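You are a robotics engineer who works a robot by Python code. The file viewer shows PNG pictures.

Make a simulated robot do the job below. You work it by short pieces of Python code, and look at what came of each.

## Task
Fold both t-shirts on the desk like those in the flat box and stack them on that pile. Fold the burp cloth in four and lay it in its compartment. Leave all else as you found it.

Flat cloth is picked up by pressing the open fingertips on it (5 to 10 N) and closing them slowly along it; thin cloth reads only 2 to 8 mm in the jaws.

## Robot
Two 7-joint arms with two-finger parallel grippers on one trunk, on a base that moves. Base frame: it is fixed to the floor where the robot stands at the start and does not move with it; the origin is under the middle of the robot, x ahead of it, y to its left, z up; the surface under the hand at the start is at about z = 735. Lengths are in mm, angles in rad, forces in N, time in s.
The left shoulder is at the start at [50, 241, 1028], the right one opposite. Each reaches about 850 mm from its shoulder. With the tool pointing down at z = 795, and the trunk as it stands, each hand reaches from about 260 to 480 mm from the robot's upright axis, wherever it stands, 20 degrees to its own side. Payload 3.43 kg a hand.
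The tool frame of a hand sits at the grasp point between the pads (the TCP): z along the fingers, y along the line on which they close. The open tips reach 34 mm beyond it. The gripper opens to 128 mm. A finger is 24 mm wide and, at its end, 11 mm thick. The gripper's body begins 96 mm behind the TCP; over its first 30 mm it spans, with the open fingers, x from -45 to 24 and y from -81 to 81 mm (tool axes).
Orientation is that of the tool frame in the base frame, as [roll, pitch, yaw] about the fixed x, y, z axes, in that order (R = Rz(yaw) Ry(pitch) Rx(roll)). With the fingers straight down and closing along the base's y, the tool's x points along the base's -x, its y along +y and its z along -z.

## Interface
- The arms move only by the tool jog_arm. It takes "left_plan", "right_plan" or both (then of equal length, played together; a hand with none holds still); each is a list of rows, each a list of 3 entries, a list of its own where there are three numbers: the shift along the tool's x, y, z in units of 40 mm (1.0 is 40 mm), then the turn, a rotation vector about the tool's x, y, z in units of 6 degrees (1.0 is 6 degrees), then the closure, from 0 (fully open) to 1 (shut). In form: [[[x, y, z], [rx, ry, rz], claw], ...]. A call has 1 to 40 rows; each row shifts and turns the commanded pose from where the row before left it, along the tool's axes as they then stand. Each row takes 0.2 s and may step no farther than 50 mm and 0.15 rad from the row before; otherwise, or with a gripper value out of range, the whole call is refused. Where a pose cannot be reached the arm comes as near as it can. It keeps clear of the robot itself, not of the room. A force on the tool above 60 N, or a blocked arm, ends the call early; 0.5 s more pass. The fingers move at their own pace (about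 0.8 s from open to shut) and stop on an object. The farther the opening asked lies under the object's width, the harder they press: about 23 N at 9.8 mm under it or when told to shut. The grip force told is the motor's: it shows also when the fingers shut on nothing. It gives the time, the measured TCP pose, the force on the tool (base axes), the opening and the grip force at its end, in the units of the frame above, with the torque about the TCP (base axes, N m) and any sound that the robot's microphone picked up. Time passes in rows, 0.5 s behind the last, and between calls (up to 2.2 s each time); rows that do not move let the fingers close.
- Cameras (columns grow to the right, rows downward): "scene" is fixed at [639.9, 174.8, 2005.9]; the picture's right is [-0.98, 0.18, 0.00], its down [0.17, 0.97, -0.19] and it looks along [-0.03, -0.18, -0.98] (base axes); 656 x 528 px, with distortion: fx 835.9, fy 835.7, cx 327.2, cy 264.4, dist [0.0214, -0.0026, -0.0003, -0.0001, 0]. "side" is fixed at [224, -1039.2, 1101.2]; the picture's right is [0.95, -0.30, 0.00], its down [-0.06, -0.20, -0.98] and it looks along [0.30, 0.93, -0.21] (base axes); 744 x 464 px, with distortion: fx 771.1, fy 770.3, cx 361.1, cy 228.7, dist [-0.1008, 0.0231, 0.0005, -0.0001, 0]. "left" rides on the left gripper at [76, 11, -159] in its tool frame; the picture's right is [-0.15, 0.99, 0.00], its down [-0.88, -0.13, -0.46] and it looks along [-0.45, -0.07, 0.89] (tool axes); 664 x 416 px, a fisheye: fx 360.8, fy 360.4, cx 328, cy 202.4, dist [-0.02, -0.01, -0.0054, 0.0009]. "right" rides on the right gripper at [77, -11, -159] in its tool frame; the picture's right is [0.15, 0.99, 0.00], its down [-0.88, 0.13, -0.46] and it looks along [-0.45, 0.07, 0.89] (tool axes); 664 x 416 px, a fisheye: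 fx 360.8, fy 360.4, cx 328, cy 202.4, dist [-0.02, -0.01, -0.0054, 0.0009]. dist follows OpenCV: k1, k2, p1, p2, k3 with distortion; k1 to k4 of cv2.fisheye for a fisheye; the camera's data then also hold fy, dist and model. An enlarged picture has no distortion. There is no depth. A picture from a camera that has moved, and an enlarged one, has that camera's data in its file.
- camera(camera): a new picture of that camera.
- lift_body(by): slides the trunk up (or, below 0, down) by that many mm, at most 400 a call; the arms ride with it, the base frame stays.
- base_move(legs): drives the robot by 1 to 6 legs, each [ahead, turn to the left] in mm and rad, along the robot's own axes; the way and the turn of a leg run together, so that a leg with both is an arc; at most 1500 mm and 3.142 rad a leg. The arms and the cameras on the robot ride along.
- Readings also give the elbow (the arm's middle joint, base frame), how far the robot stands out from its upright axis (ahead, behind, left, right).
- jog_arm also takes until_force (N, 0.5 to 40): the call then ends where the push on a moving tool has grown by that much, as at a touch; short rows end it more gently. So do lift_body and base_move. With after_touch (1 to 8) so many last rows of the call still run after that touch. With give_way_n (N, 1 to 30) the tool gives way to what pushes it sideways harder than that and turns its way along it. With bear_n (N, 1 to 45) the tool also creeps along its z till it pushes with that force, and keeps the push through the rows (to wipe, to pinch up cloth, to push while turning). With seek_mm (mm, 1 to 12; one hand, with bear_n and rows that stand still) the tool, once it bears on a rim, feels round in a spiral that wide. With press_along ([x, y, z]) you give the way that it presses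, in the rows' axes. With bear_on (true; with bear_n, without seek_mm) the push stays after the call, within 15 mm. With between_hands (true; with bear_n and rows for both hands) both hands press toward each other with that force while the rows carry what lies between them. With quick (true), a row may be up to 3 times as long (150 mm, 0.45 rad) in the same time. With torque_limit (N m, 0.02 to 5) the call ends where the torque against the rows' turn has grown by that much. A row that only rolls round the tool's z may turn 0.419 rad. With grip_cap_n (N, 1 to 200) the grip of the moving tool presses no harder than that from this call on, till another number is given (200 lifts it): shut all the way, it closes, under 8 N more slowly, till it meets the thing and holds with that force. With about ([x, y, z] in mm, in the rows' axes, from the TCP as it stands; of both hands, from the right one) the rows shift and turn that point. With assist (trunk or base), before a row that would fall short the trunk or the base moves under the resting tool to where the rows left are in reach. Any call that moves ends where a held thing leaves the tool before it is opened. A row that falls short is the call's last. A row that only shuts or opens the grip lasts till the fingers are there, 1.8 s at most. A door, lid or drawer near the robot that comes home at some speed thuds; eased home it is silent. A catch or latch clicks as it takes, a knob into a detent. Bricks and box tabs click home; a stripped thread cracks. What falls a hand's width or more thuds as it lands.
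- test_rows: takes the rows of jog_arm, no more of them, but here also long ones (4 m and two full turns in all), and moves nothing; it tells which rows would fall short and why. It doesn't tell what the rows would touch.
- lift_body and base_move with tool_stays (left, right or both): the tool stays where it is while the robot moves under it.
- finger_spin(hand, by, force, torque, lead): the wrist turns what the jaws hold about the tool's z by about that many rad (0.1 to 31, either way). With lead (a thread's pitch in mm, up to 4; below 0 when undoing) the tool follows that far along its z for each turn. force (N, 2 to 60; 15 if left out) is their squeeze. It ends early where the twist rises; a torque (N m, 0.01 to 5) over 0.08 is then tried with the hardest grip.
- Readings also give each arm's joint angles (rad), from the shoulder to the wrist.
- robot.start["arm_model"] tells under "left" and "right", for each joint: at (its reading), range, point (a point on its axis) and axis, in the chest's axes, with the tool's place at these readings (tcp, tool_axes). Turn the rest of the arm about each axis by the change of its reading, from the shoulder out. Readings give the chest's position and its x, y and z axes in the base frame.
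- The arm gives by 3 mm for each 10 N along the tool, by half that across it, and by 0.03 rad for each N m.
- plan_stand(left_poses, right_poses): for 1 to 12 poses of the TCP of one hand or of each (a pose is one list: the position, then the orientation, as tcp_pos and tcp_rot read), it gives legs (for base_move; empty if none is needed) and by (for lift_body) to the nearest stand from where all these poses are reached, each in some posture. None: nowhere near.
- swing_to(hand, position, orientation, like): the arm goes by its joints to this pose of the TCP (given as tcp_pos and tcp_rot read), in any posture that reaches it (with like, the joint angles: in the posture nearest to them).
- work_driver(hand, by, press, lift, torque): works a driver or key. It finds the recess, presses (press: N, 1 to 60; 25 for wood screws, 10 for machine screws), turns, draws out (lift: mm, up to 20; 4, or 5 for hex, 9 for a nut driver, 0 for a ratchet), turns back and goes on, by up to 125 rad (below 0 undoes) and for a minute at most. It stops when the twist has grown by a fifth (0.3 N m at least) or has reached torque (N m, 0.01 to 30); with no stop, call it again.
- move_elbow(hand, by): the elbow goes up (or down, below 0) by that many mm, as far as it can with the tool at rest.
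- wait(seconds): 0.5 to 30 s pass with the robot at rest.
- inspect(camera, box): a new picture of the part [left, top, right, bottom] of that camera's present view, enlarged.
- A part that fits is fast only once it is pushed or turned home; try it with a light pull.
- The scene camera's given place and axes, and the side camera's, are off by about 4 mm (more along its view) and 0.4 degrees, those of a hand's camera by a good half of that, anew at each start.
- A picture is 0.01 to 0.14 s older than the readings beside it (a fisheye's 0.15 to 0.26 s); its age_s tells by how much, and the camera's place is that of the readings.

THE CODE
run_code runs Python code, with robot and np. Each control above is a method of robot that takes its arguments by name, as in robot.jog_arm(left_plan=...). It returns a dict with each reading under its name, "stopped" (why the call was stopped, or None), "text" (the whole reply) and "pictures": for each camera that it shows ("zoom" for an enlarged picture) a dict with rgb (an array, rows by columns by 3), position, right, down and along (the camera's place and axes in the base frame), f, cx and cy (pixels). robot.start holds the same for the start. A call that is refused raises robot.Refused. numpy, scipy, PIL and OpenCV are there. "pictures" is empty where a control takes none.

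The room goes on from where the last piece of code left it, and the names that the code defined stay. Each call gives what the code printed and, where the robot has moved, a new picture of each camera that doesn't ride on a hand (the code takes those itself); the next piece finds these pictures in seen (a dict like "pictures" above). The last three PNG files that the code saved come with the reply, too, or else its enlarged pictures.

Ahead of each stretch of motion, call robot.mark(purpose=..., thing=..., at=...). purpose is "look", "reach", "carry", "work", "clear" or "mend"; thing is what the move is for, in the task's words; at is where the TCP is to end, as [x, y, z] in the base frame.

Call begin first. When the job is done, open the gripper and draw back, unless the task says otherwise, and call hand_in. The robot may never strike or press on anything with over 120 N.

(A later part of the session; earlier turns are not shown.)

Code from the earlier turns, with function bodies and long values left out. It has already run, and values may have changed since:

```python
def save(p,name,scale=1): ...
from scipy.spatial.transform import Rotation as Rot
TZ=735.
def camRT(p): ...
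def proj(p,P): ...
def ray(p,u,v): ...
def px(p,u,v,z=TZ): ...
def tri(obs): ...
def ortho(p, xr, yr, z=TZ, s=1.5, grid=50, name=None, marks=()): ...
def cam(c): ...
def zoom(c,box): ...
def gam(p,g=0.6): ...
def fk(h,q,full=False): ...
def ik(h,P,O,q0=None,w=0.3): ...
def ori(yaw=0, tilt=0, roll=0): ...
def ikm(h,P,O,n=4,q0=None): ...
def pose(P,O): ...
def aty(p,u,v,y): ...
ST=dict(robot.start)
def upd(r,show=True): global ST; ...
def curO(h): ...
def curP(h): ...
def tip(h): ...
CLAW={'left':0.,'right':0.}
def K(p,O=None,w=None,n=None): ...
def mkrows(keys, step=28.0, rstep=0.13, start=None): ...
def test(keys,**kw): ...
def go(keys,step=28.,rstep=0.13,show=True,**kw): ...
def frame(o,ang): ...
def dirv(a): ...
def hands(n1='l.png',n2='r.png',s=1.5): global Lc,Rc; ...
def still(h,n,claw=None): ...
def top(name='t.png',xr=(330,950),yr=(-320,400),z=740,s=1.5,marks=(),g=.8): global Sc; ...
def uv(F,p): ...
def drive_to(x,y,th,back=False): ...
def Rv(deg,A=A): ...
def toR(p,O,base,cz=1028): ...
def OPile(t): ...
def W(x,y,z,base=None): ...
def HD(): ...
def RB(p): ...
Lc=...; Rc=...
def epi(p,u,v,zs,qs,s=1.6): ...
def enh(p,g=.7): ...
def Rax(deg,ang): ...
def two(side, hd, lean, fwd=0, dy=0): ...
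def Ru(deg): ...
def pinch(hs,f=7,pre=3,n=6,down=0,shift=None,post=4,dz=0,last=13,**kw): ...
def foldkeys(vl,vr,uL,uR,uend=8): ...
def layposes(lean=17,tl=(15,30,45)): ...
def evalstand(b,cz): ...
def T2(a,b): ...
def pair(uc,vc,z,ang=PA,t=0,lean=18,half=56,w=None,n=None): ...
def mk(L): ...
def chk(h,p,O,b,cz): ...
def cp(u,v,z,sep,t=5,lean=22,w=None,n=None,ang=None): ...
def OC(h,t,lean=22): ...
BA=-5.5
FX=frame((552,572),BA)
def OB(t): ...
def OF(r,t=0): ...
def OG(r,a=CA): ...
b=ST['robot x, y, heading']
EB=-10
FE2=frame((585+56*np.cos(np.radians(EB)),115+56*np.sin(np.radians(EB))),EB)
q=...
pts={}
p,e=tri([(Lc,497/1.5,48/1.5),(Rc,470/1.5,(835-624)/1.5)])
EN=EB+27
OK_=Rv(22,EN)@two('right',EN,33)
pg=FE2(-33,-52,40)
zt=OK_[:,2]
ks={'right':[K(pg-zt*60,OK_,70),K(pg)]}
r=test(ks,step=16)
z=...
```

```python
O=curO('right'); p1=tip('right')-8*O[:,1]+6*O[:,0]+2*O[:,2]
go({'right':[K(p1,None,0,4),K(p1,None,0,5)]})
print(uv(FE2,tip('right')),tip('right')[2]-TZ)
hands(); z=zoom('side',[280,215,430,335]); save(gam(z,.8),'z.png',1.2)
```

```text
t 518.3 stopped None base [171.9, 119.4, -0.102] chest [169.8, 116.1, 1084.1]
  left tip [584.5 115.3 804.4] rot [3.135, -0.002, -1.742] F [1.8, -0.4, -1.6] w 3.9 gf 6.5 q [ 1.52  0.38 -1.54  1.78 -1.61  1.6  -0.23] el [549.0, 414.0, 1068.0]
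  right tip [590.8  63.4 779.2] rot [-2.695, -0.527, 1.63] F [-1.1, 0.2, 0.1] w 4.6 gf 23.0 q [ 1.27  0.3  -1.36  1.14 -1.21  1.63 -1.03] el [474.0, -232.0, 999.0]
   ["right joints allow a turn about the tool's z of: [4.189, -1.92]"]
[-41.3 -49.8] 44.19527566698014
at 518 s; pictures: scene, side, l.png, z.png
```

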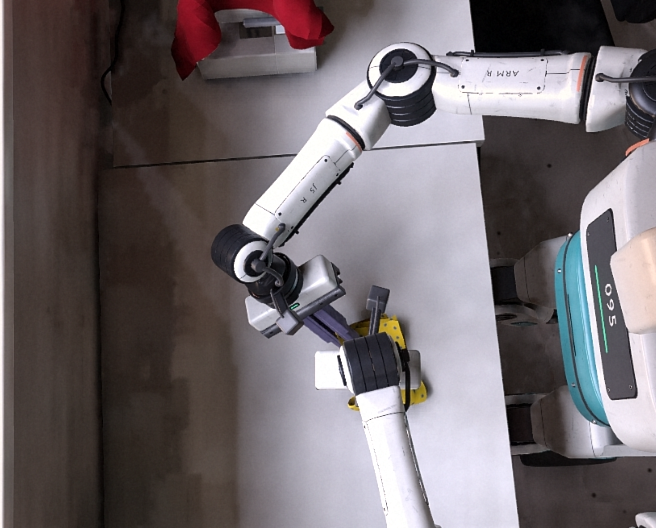

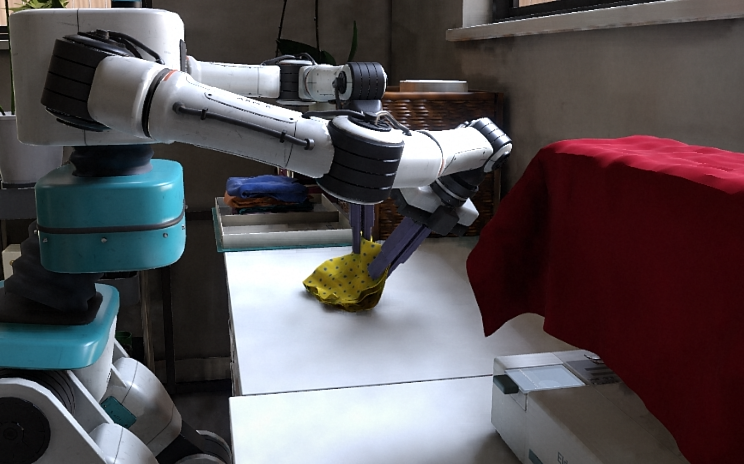

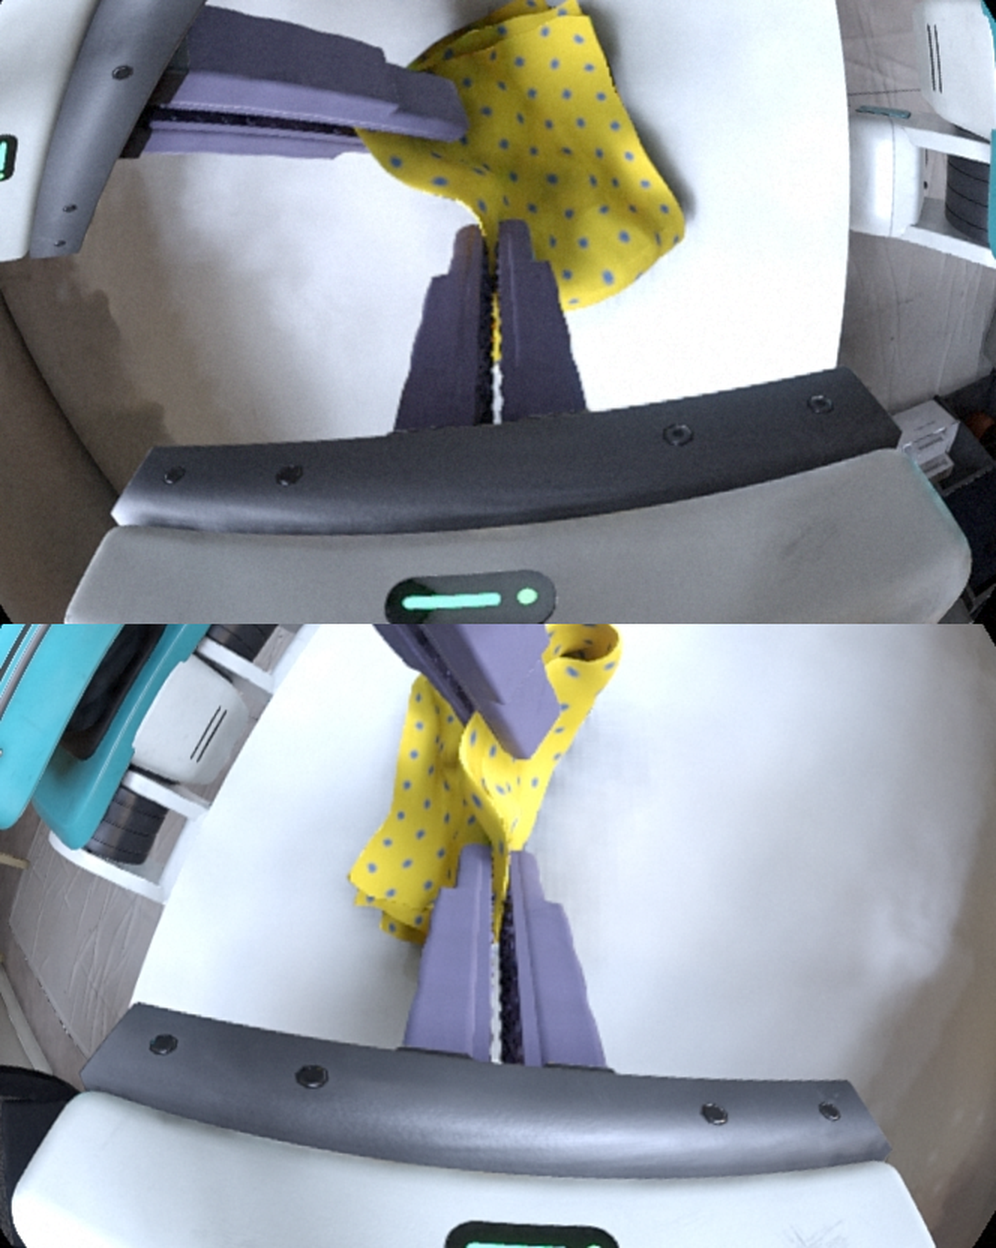

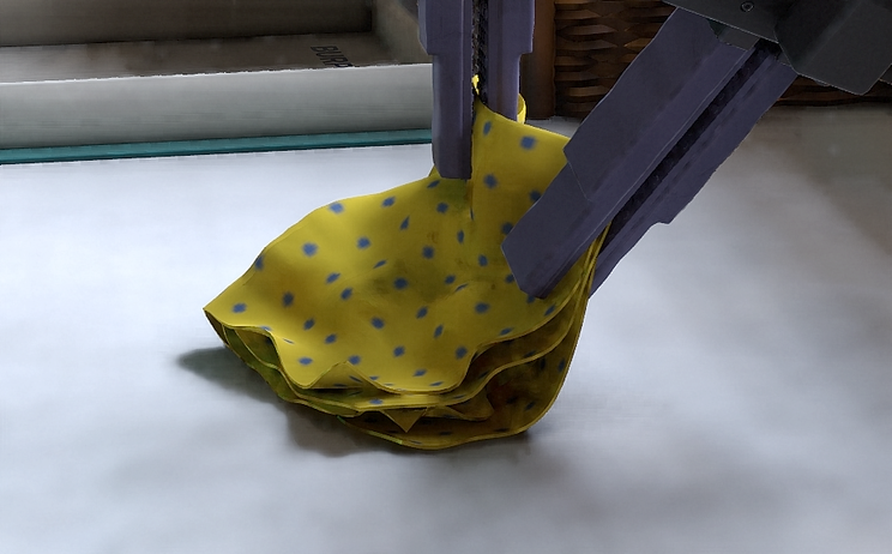

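```python
def bp(F,ang,u,v,z,t,w=None,n=None,dv=0):
    R=Rax(-t,ang); c=F(u,v,z)
    off=Rax(-(t-11),ang)@np.array([0,0,-10.])-dirv(ang+90)*(59+dv)
    return K(c+dirv(ang+90)*dv,R@ori(ang+90,0),w,n),K(c+off,Rax(-(t-22),ang)@two('right',ang,25),w,n)
LAY=[(72,150,24),(70,112,26),(48,94,30),(12,72,36),(-24,48,42),(-48,28,46)]
for hd in (28,34,40,46):
    bb=(171,118,np.radians(hd)); out=[]
    for h,i in (('left',0),('right',1)):
        q=np.array(ST[h+'_joint angles']); es=[]
        for u,zz,t in LAY:
            k=bp(FX,BA,u,14,zz,t)[i]; P_,O_=toR(k['p'],k['O'],bb,1084); q,e=ik(h,P_,O_,q); es.append((round(float(e),1),round(float(q[3]),2)))
        out.append(es)
    print(hd,'L',out[0][0],out[0][-1],'R',out[1][0],out[1][-1], 'max',max(e for o in out for e,_ in o))
L=[bp(FE2,EB,-68,0,105,4),bp(FE2,EB,-85,0,150,12),bp(FE2,EB,-85,0,190,18)]
r=test(mk(L),step=18)
```

```text
28 L (0.0, 1.48) (0.0, 2.03) R (0.0, 1.01) (0.0, 1.27) max 0.0
34 L (0.0, 1.34) (0.0, 1.94) R (0.0, 1.19) (0.0, 1.39) max 0.0
40 L (0.0, 1.18) (0.0, 1.85) R (0.0, 1.34) (0.0, 1.49) max 0.0
46 L (0.0, 1.0) (0.0, 1.74) R (0.0, 1.48) (0.0, 1.6) max 0.0
10 rows: every row is in reach
at 518 s; pictures: scene, side
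```

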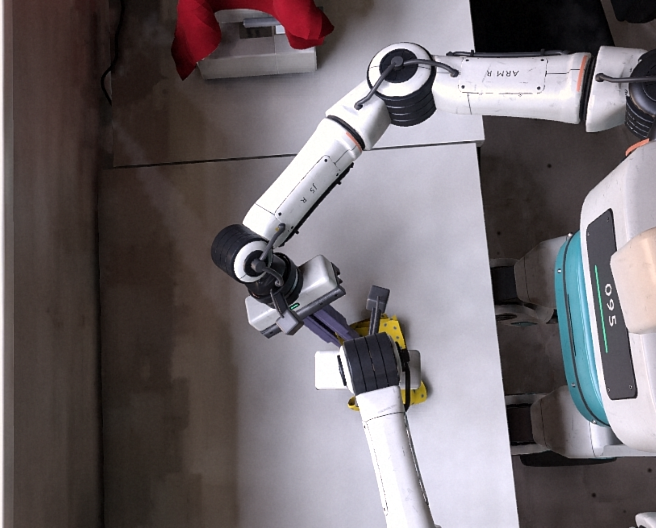

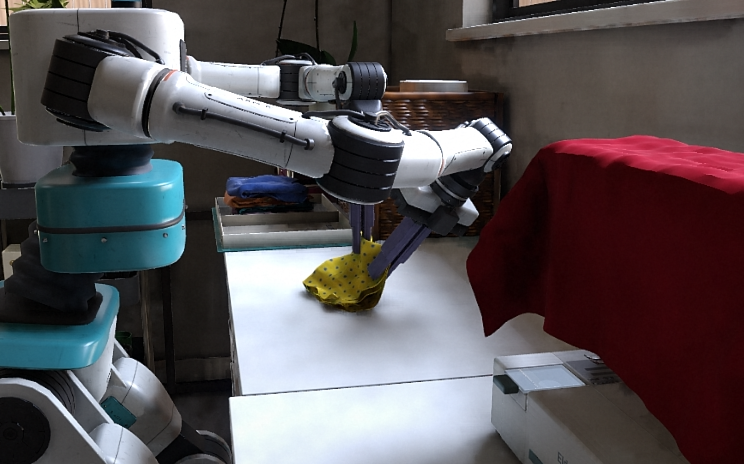

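```python
robot.mark(purpose='carry',thing='burp cloth to its compartment',at=list(map(float,FX(-72,14,52))))
go(mk(L),step=18)
hands(); z=zoom('side',[260,130,430,300]); save(gam(z,.8),'z.png',1.3)
```

```text
t 520.8 stopped None base [171.9, 119.4, -0.102] chest [169.9, 116.2, 1084.1]
  left tip [556.2 120.  925.1] rot [-2.826, -0.002, -1.742] F [1.9, -1.5, -2.7] w 3.7 gf 5.4 q [ 1.75  0.41 -1.39  2.14 -1.61  1.72  0.08] el [542.0, 425.0, 1140.0]
  right tip [547.4  61.8 915.1] rot [-3.061, -0.442, 1.358] F [-0.7, 0.4, -2.2] w 4.6 gf 22.8 q [ 1.51  0.63 -1.25  1.99 -1.38  1.42 -0.11] el [436.0, -323.0, 1075.0]
   ["left joints allow a turn about the tool's z of: [2.967, -2.967]", "right joints allow a turn about the tool's z of: [3.142, -2.793]"]
at 522 s; pictures: scene, side, l.png, z.png
```

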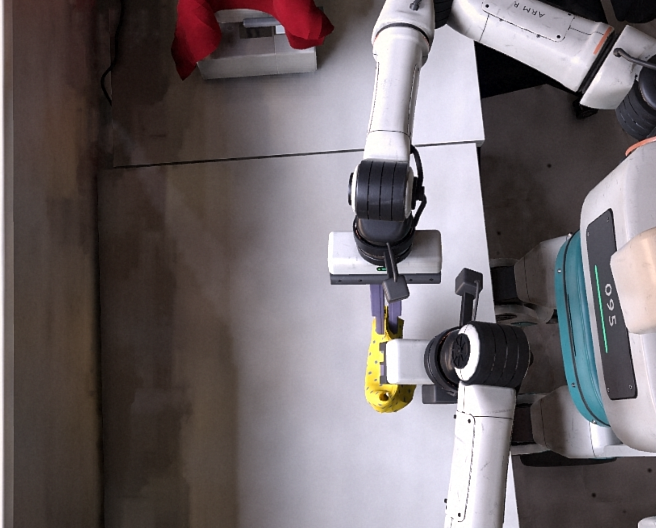

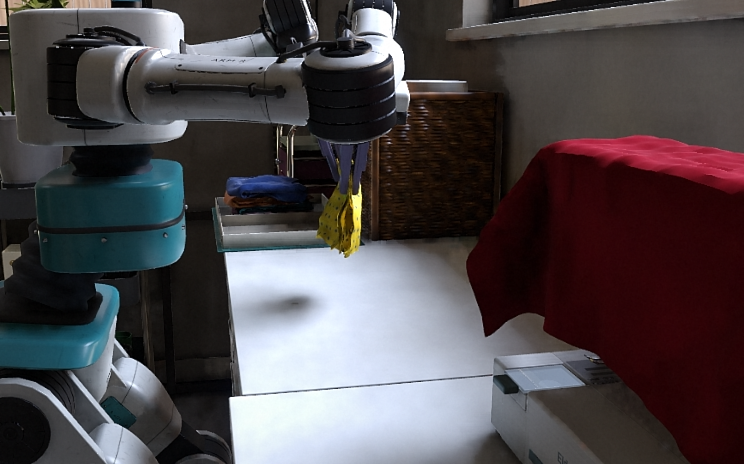

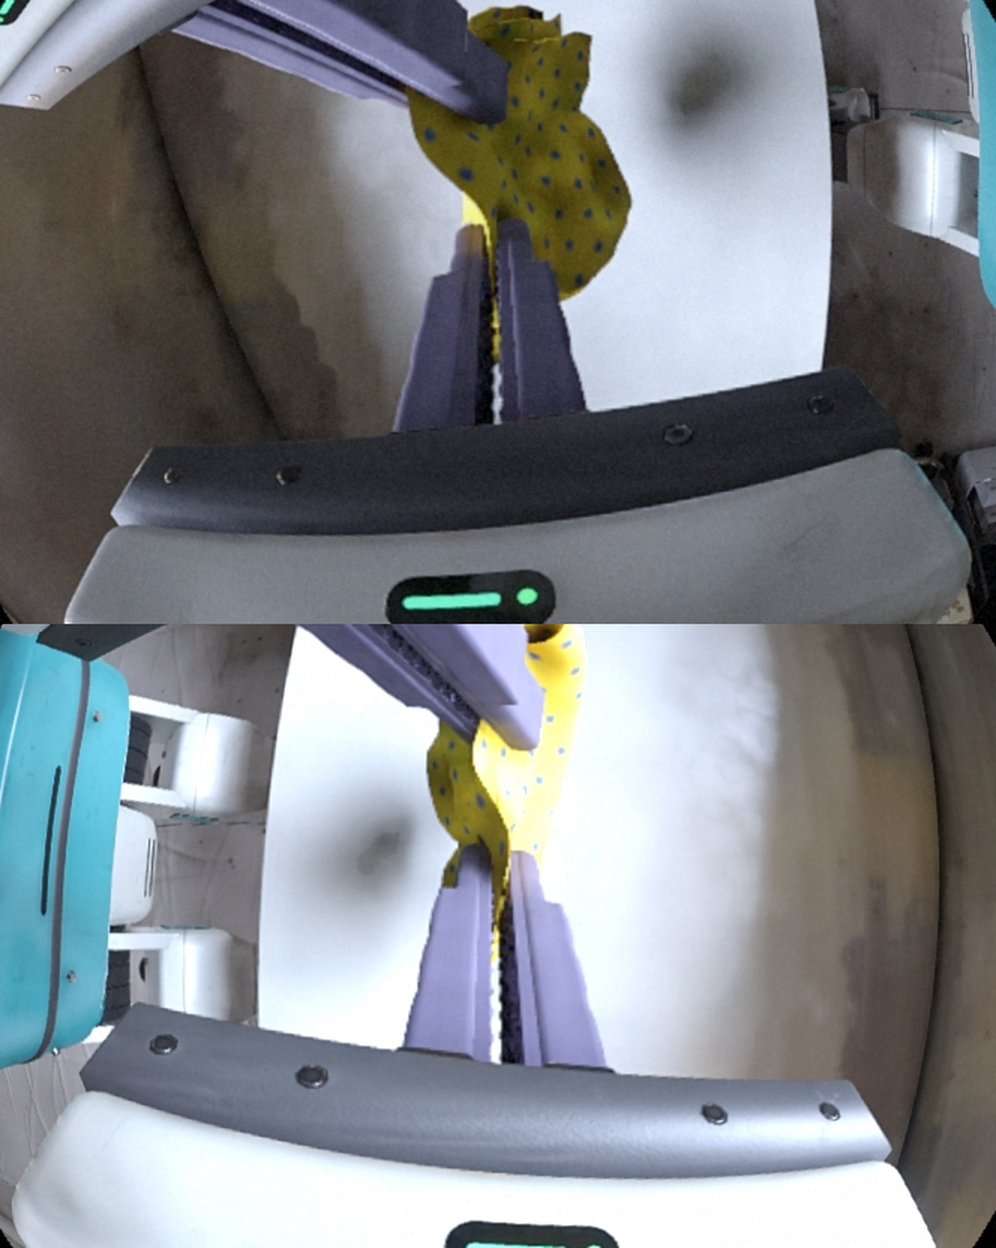

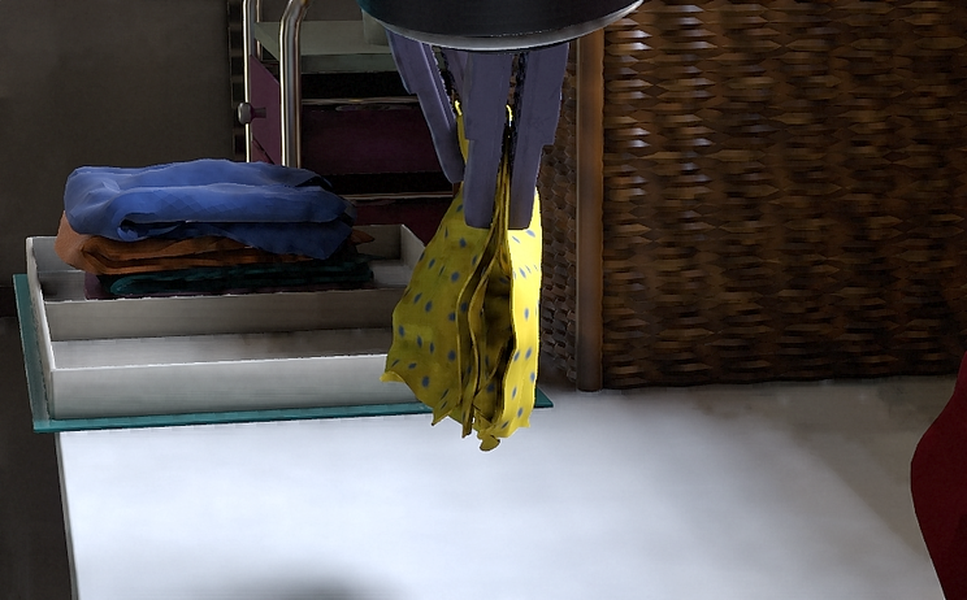

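```python
r=upd(robot.base_move(legs=[[0,float(np.radians(38))]]))
L1=[bp(FX,10,-70,-75,180,14),bp(FX,BA,-60,14,160,12)]
L2=[bp(FX,BA,-60,14,118,10),bp(FX,BA,-46,14,95,6),bp(FX,BA,-20,14,62,2),bp(FX,BA,2,14,36,-2),bp(FX,BA,10,14,27,-3)]
L3=[bp(FX,BA,12,14,28,0,w=26,n=3),bp(FX,BA,50,14,32,12),bp(FX,BA,45,14,90,14,dv=15)]
print(uv(FX,tip('left')))
r=test(mk(L1+L2+L3),step=30)
if 'every row' in r['text'] :
    robot.mark(purpose='carry',thing='burp cloth into its compartment',at=list(map(float,FX(12,14,61))))
    go(mk(L1),step=20); hands(); z=zoom('side',[195,130,385,280]); save(gam(z,.7),'z.png',1.3)
```

```text
t 523.8 stopped None base [167.4, 118.2, 0.555] chest [170.0, 115.9, 1084.1]
  left tip [471.5 357.1 924.7] rot [-2.826, 0.0, -1.079] F [1.7, -0.1, -1.8] w 3.7 gf 5.3 q [ 1.75  0.41 -1.39  2.14 -1.61  1.72  0.08] el [273.0, 588.0, 1140.0]
  right tip [501.2 306.1 914.7] rot [-3.07, -0.435, 2.024] F [-0.3, -0.7, -0.8] w 4.6 gf 23.1 q [ 1.52  0.62 -1.25  1.99 -1.38  1.42 -0.1 ] el [650.0, -64.0, 1076.0]
[ -59.5 -221.6]
25 rows: every row is in reach
t 526.8 stopped None base [167.4, 118.2, 0.555] chest [170.0, 115.9, 1084.1]
  left tip [493.5 591.5 894.7] rot [-2.936, 0.002, -1.667] F [1.1, -0.8, -1.2] w 3.7 gf 5.8 q [ 1.58  0.86 -1.35  1.67 -1.58  1.6  -1.42] el [151.0, 651.0, 1091.0]
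  right tip [488.1 532.9 884.6] rot [-2.953, -0.433, 1.4] F [-0.9, -1.5, -1.1] w 4.6 gf 22.8 q [ 1.55 -0.03 -1.41  1.29 -1.65  1.25  0.43] el [587.0, 125.0, 1082.0]
   ["left joints allow a turn about the tool's z of: [1.571, -4.363]", "right joints allow a turn about the tool's z of: [2.618, -3.316]"]
at 528 s; pictures: scene, side, l.png, z.png
```

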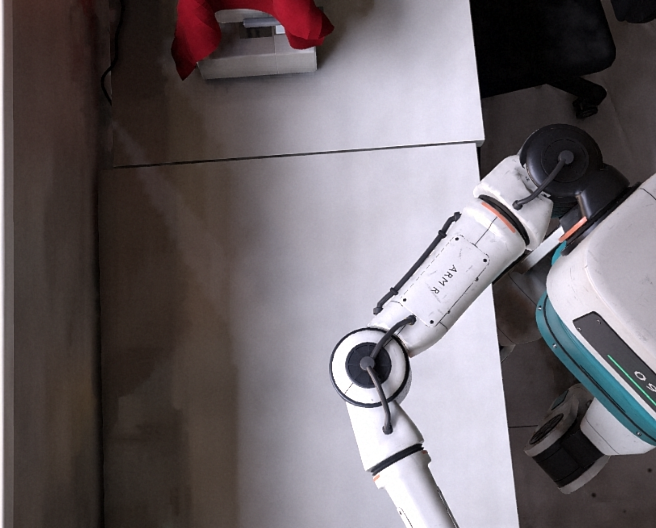

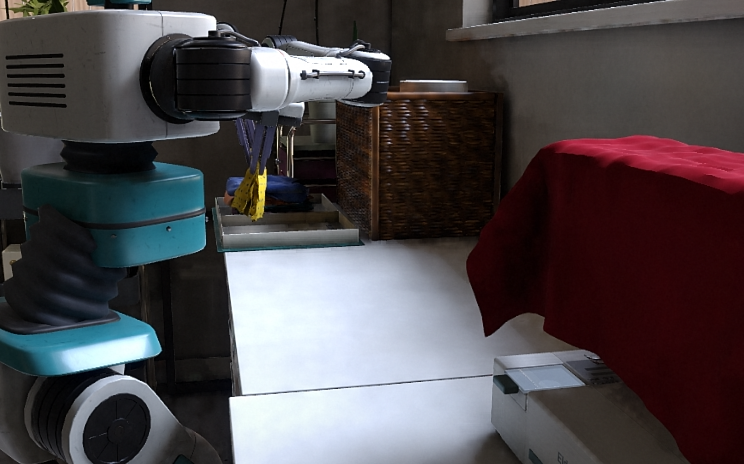

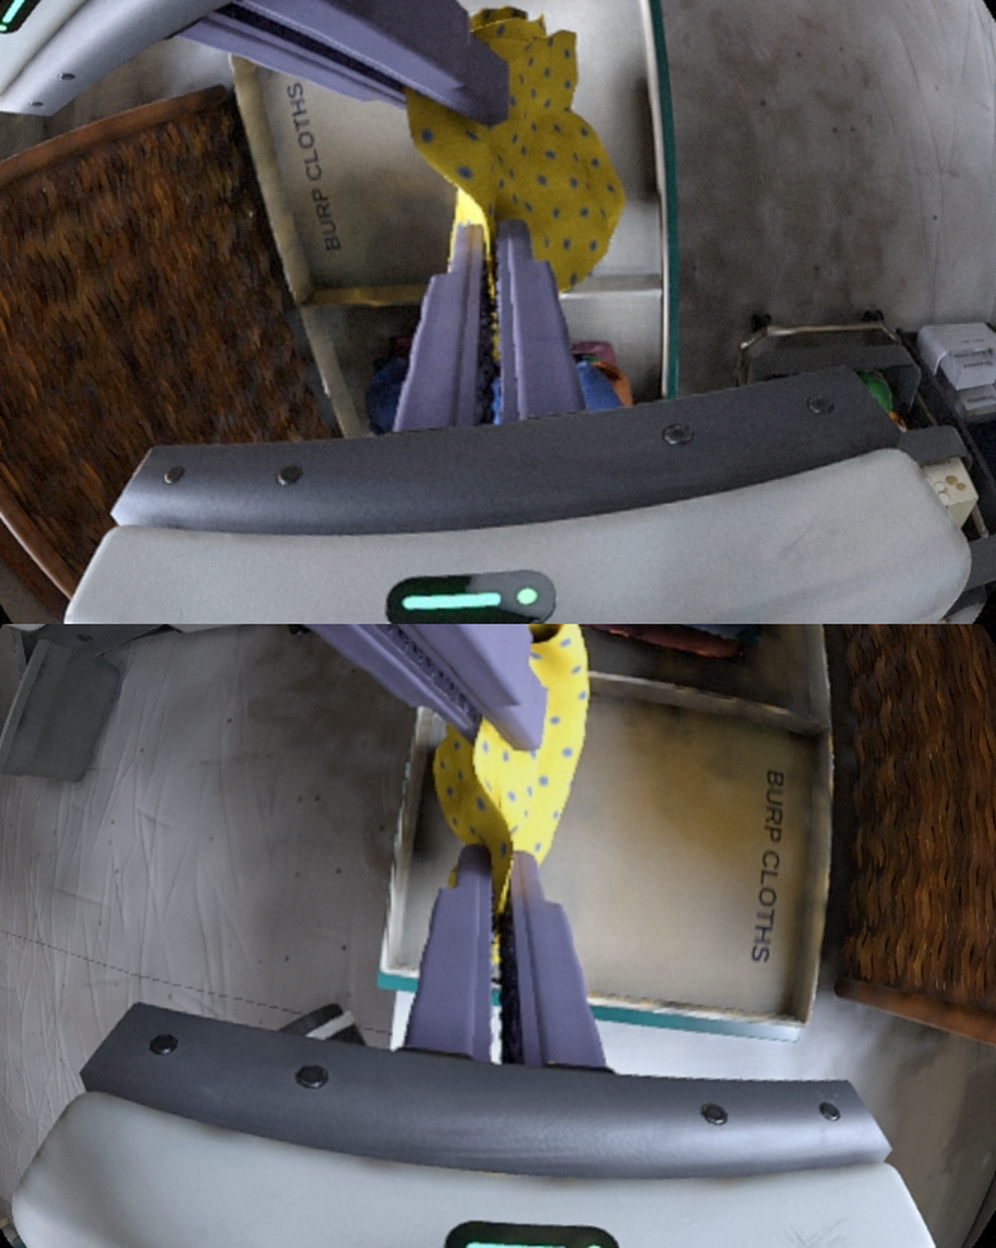

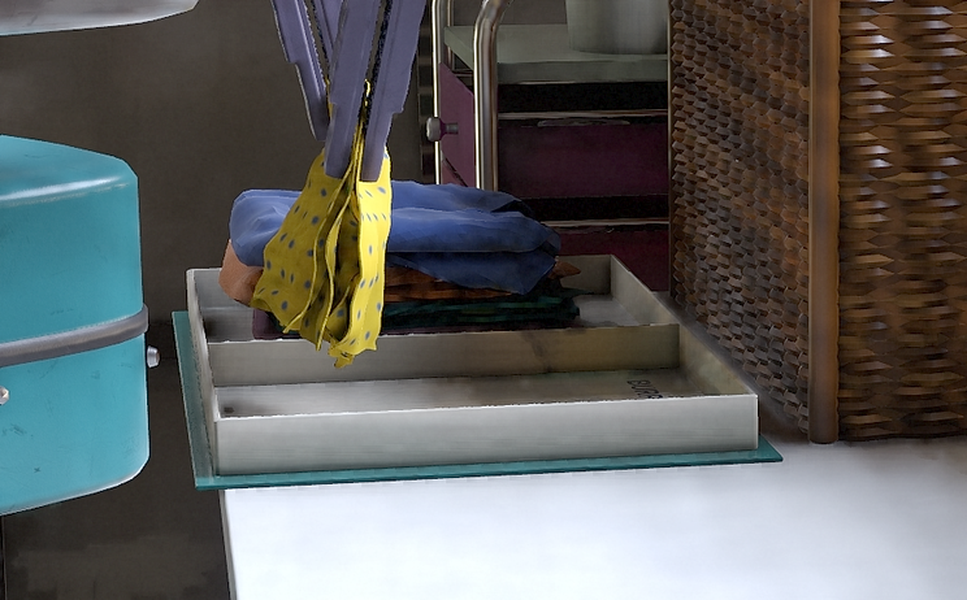

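```python
for nm,c,(u,v) in [('far right',Rc,(808,1027-624)),('near right',Rc,(384,972-624)),('far div',Rc,(827,727-624)),('near div',Lc,(662,291)),('far div',Lc,(303,303)),('far right',Lc,(232,57))]:
    print(nm,uv(FX,px(c,u/1.5,v/1.5,770)))
print('basket foot',uv(FX,px(Rc,838/1.5,(985-624)/1.5,735)))
L2=[bp(FX,BA,-52,14,120,10),bp(FX,BA,-42,14,96,6),bp(FX,BA,-18,14,63,2),bp(FX,BA,4,14,38,-2),bp(FX,BA,13,14,29,-3)]
r=test(mk(L2),step=14)
if 'every row' in r['text'] :
    go(mk(L2),step=14); hands(); z=zoom('side',[195,150,385,280]); save(gam(z,.7),'z.png',1.3)
```

```text
far right [ 142.6 -102.9]
near right [-132.9 -104.7]
far div [138.3  99.7]
near div [-135.6   95.7]
far div [125.7  94.3]
far right [131.9 -98.3]
basket foot [182.4 -74.9]
12 rows: every row is in reach
t 530.8 stopped None base [167.4, 118.3, 0.555] chest [169.6, 116.0, 1083.3]
  left tip [566.1 584.5 764.2] rot [3.098, 0.0, -1.662] F [1.4, -0.2, -0.1] w 3.7 gf 5.9 q [ 1.46  0.4  -1.53  1.04 -1.66  1.56 -1.58] el [278.0, 589.0, 1051.0]
  right tip [556.4 525.5 755.6] rot [-2.662, -0.391, 1.271] F [-1.7, -0.3, 2.4] w 4.6 gf 23.0 q [ 1.26  0.01 -1.35  0.89 -1.48  1.13 -0.07] el [583.0, 109.0, 993.0]
   ["left joints allow a turn about the tool's z of: [1.396, -4.538]", "right joints allow a turn about the tool's z of: [3.142, -2.793]"]
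at 531 s; pictures: scene, side, l.png, z.png
```

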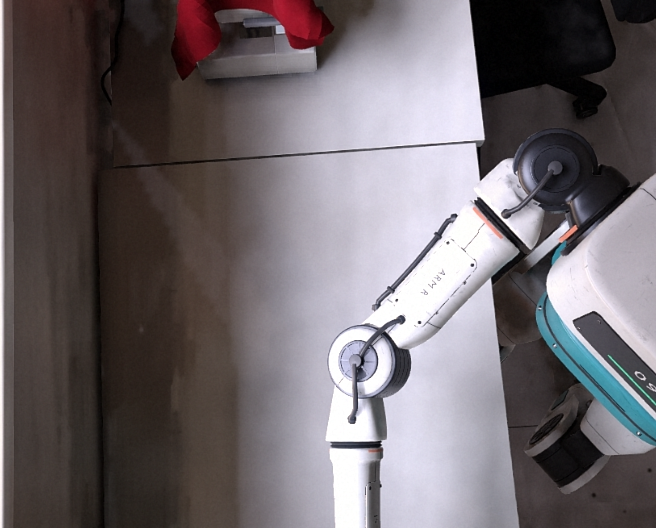

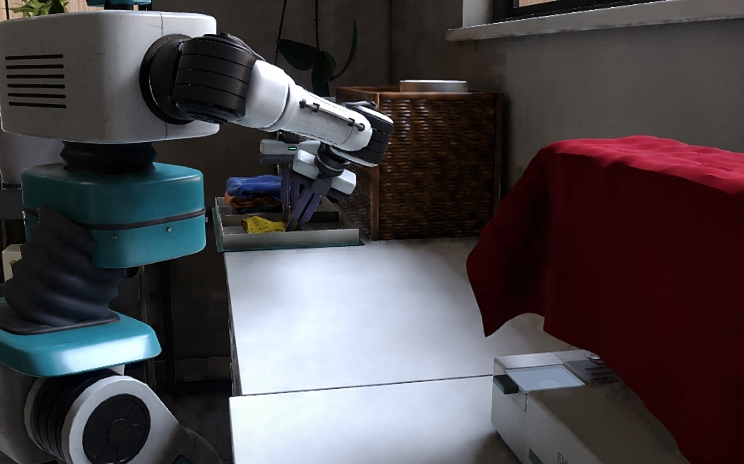

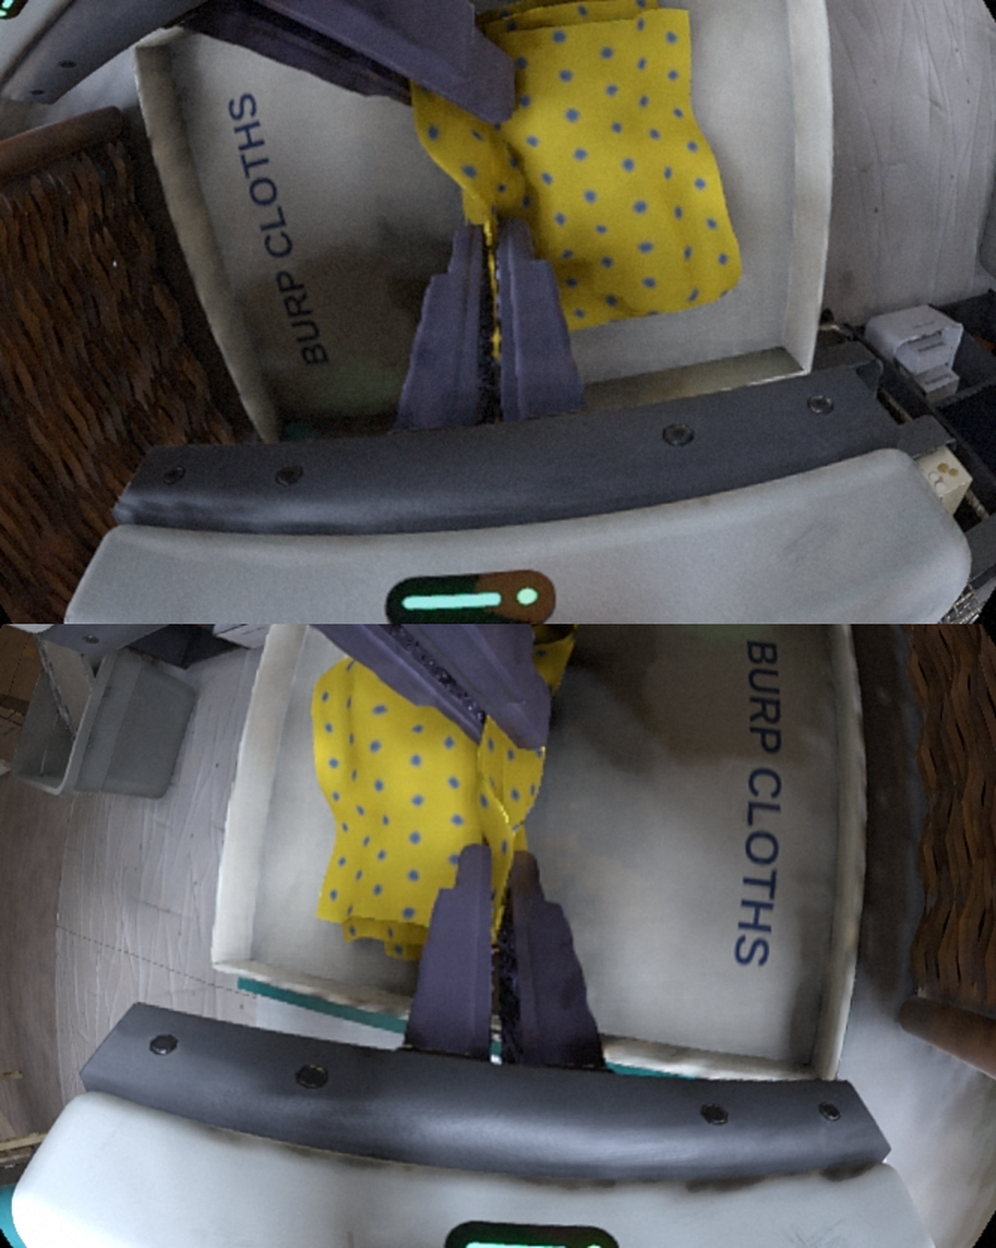

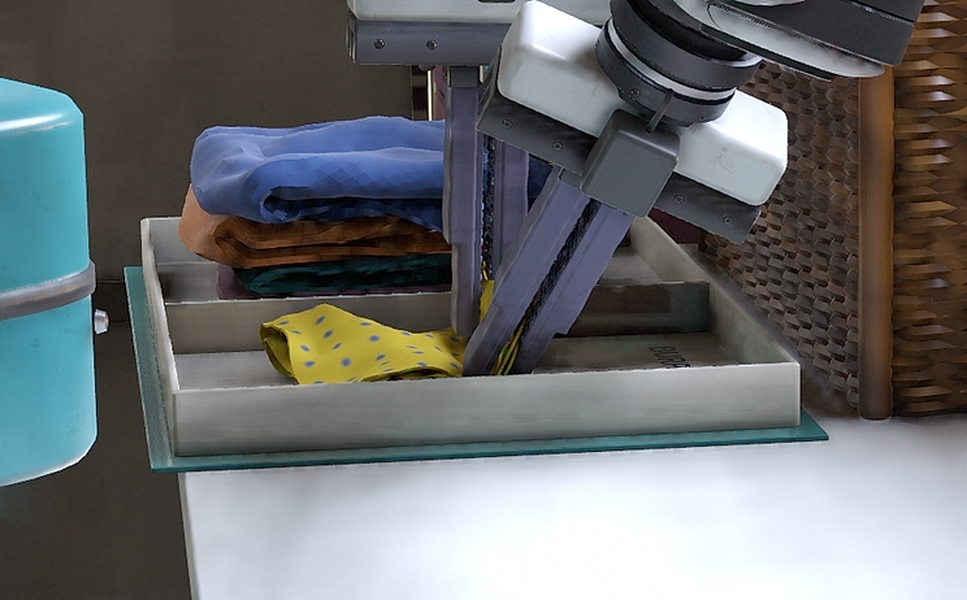

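```python
print(tip('left'),tip('right'),CLAW)
hands()
zoom('side',[195,150,385,280])
```

```text
[566.12447728 584.53494747 764.23230032] [556.40659806 525.51635065 755.61232129] {'left': 1.0, 'right': 1.0}
at 531 s; pictures: l.png
```

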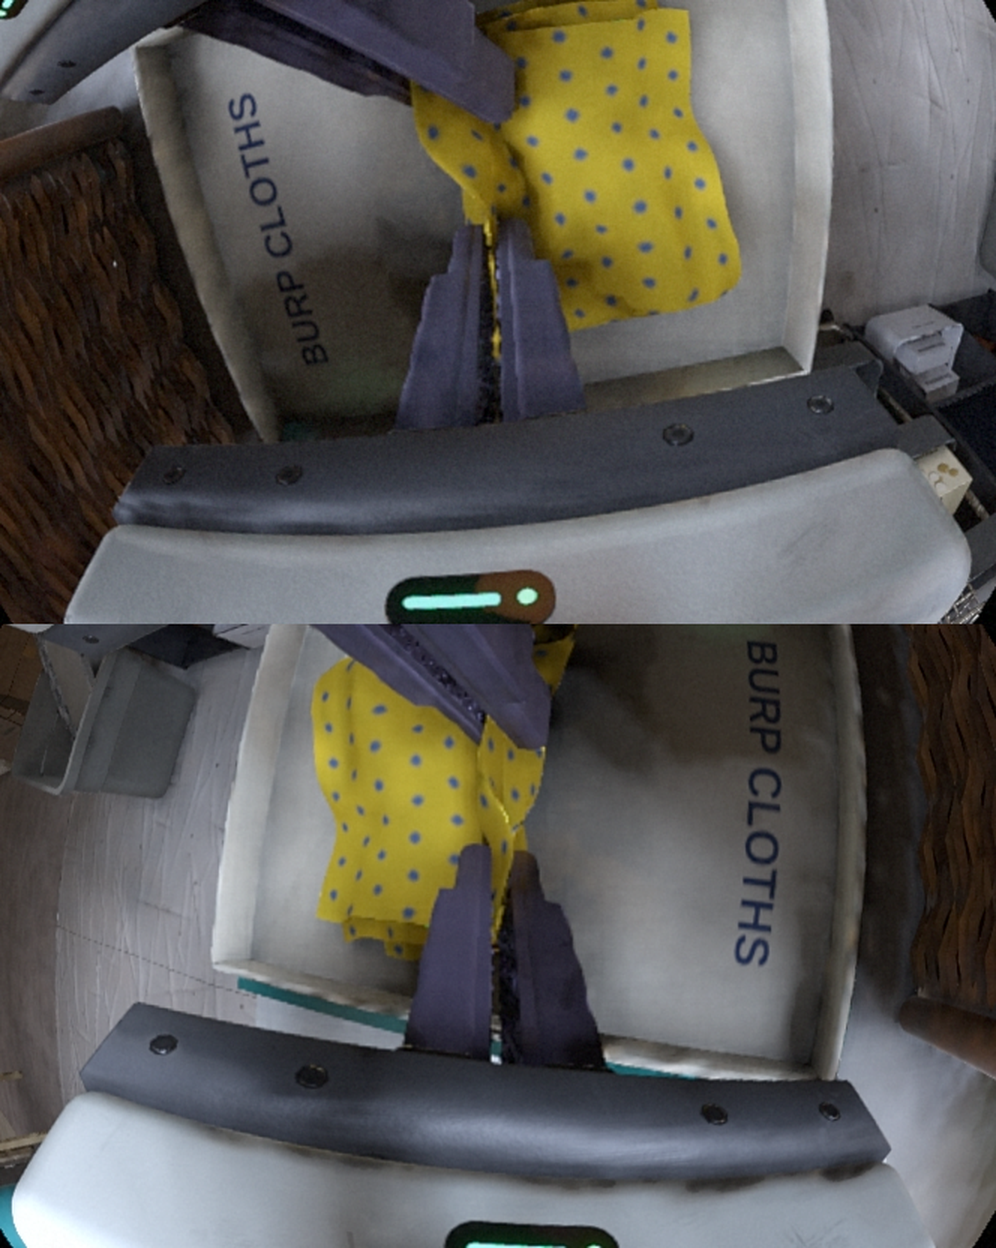

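```python
L3=[bp(FX,BA,14,14,28,0,w=26,n=3),bp(FX,BA,52,14,29,12),bp(FX,BA,45,14,90,14,dv=15)]
r=test(mk(L3),step=12)
if 'every row' in r['text']:
    robot.mark(purpose='clear',thing='burp cloth',at=[float(x) for x in L3[-1][0]['p']])
    go(mk(L3),step=12)
    hands()
    save(zoom('side',[195,150,385,280])['rgb'],'z.png',1)
```

```text
13 rows: every row is in reach
t 533.8 stopped None base [167.4, 118.2, 0.555] chest [169.9, 116.2, 1083.3]
  left tip [600.2 597.4 824.8] rot [-2.901, -0.009, -1.669] F [2.4, 0.6, -2.7] w 25.8 gf 0.1 q [ 1.49  0.56 -1.42  1.24 -1.66  1.41 -1.56] el [237.0, 618.0, 1065.0]
  right tip [592.7 507.6 814.2] rot [-2.986, -0.426, 1.414] F [-1.1, -0.5, -1.5] w 25.5 gf 0.1 q [ 1.44  0.1  -1.45  1.16 -1.65  1.18  0.14] el [607.0, 92.0, 1046.0]
   ["left joints allow a turn about the tool's z of: [1.396, -4.538]", "right joints allow a turn about the tool's z of: [2.793, -3.142]"]
at 534 s; pictures: scene, side, l.png, z.png
```

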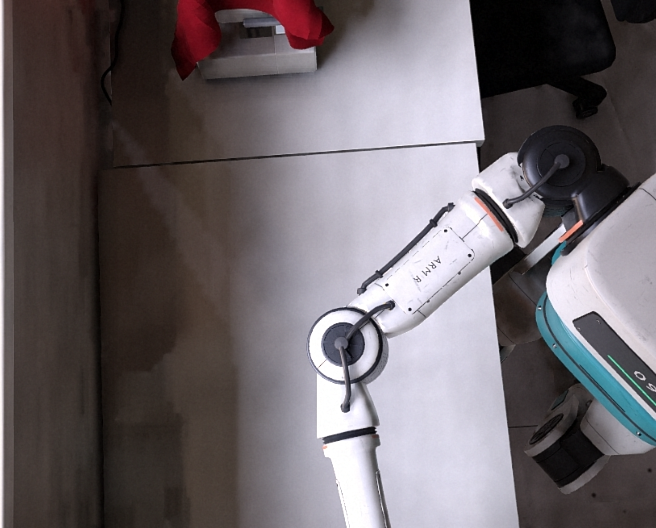

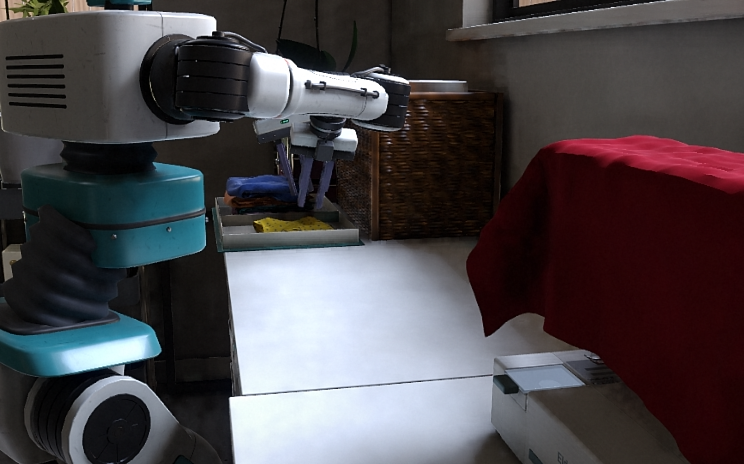

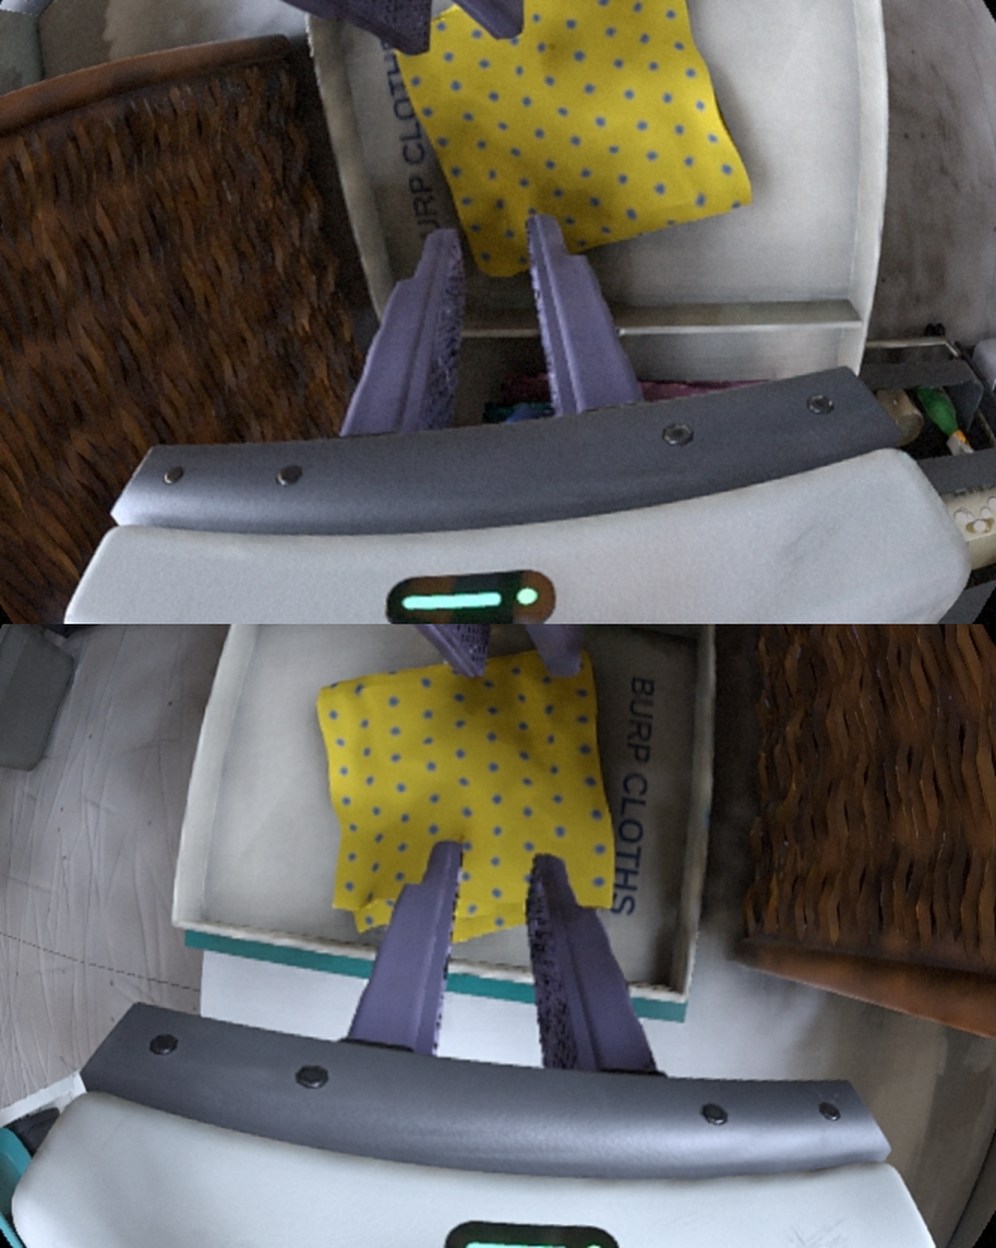

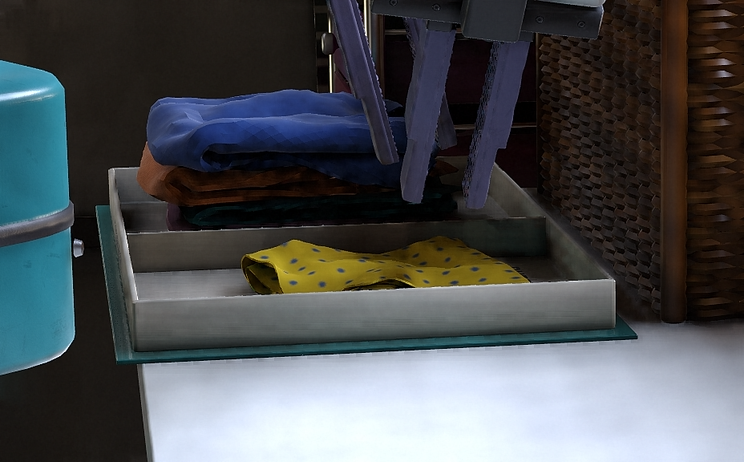

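```python
ortho(gam(Rc,.8),(400,720),(450,700),752,3,20,'o1.png')
ortho(gam(Lc,.8),(400,720),(450,700),752,3,20,'o2.png')
Z=zoom('side',[235,195,359,260]); save(gam(Z,.7)['rgb'],'z.png',1.5)
```

```text
at 534 s; pictures: o1.png, o2.png, z.png
```

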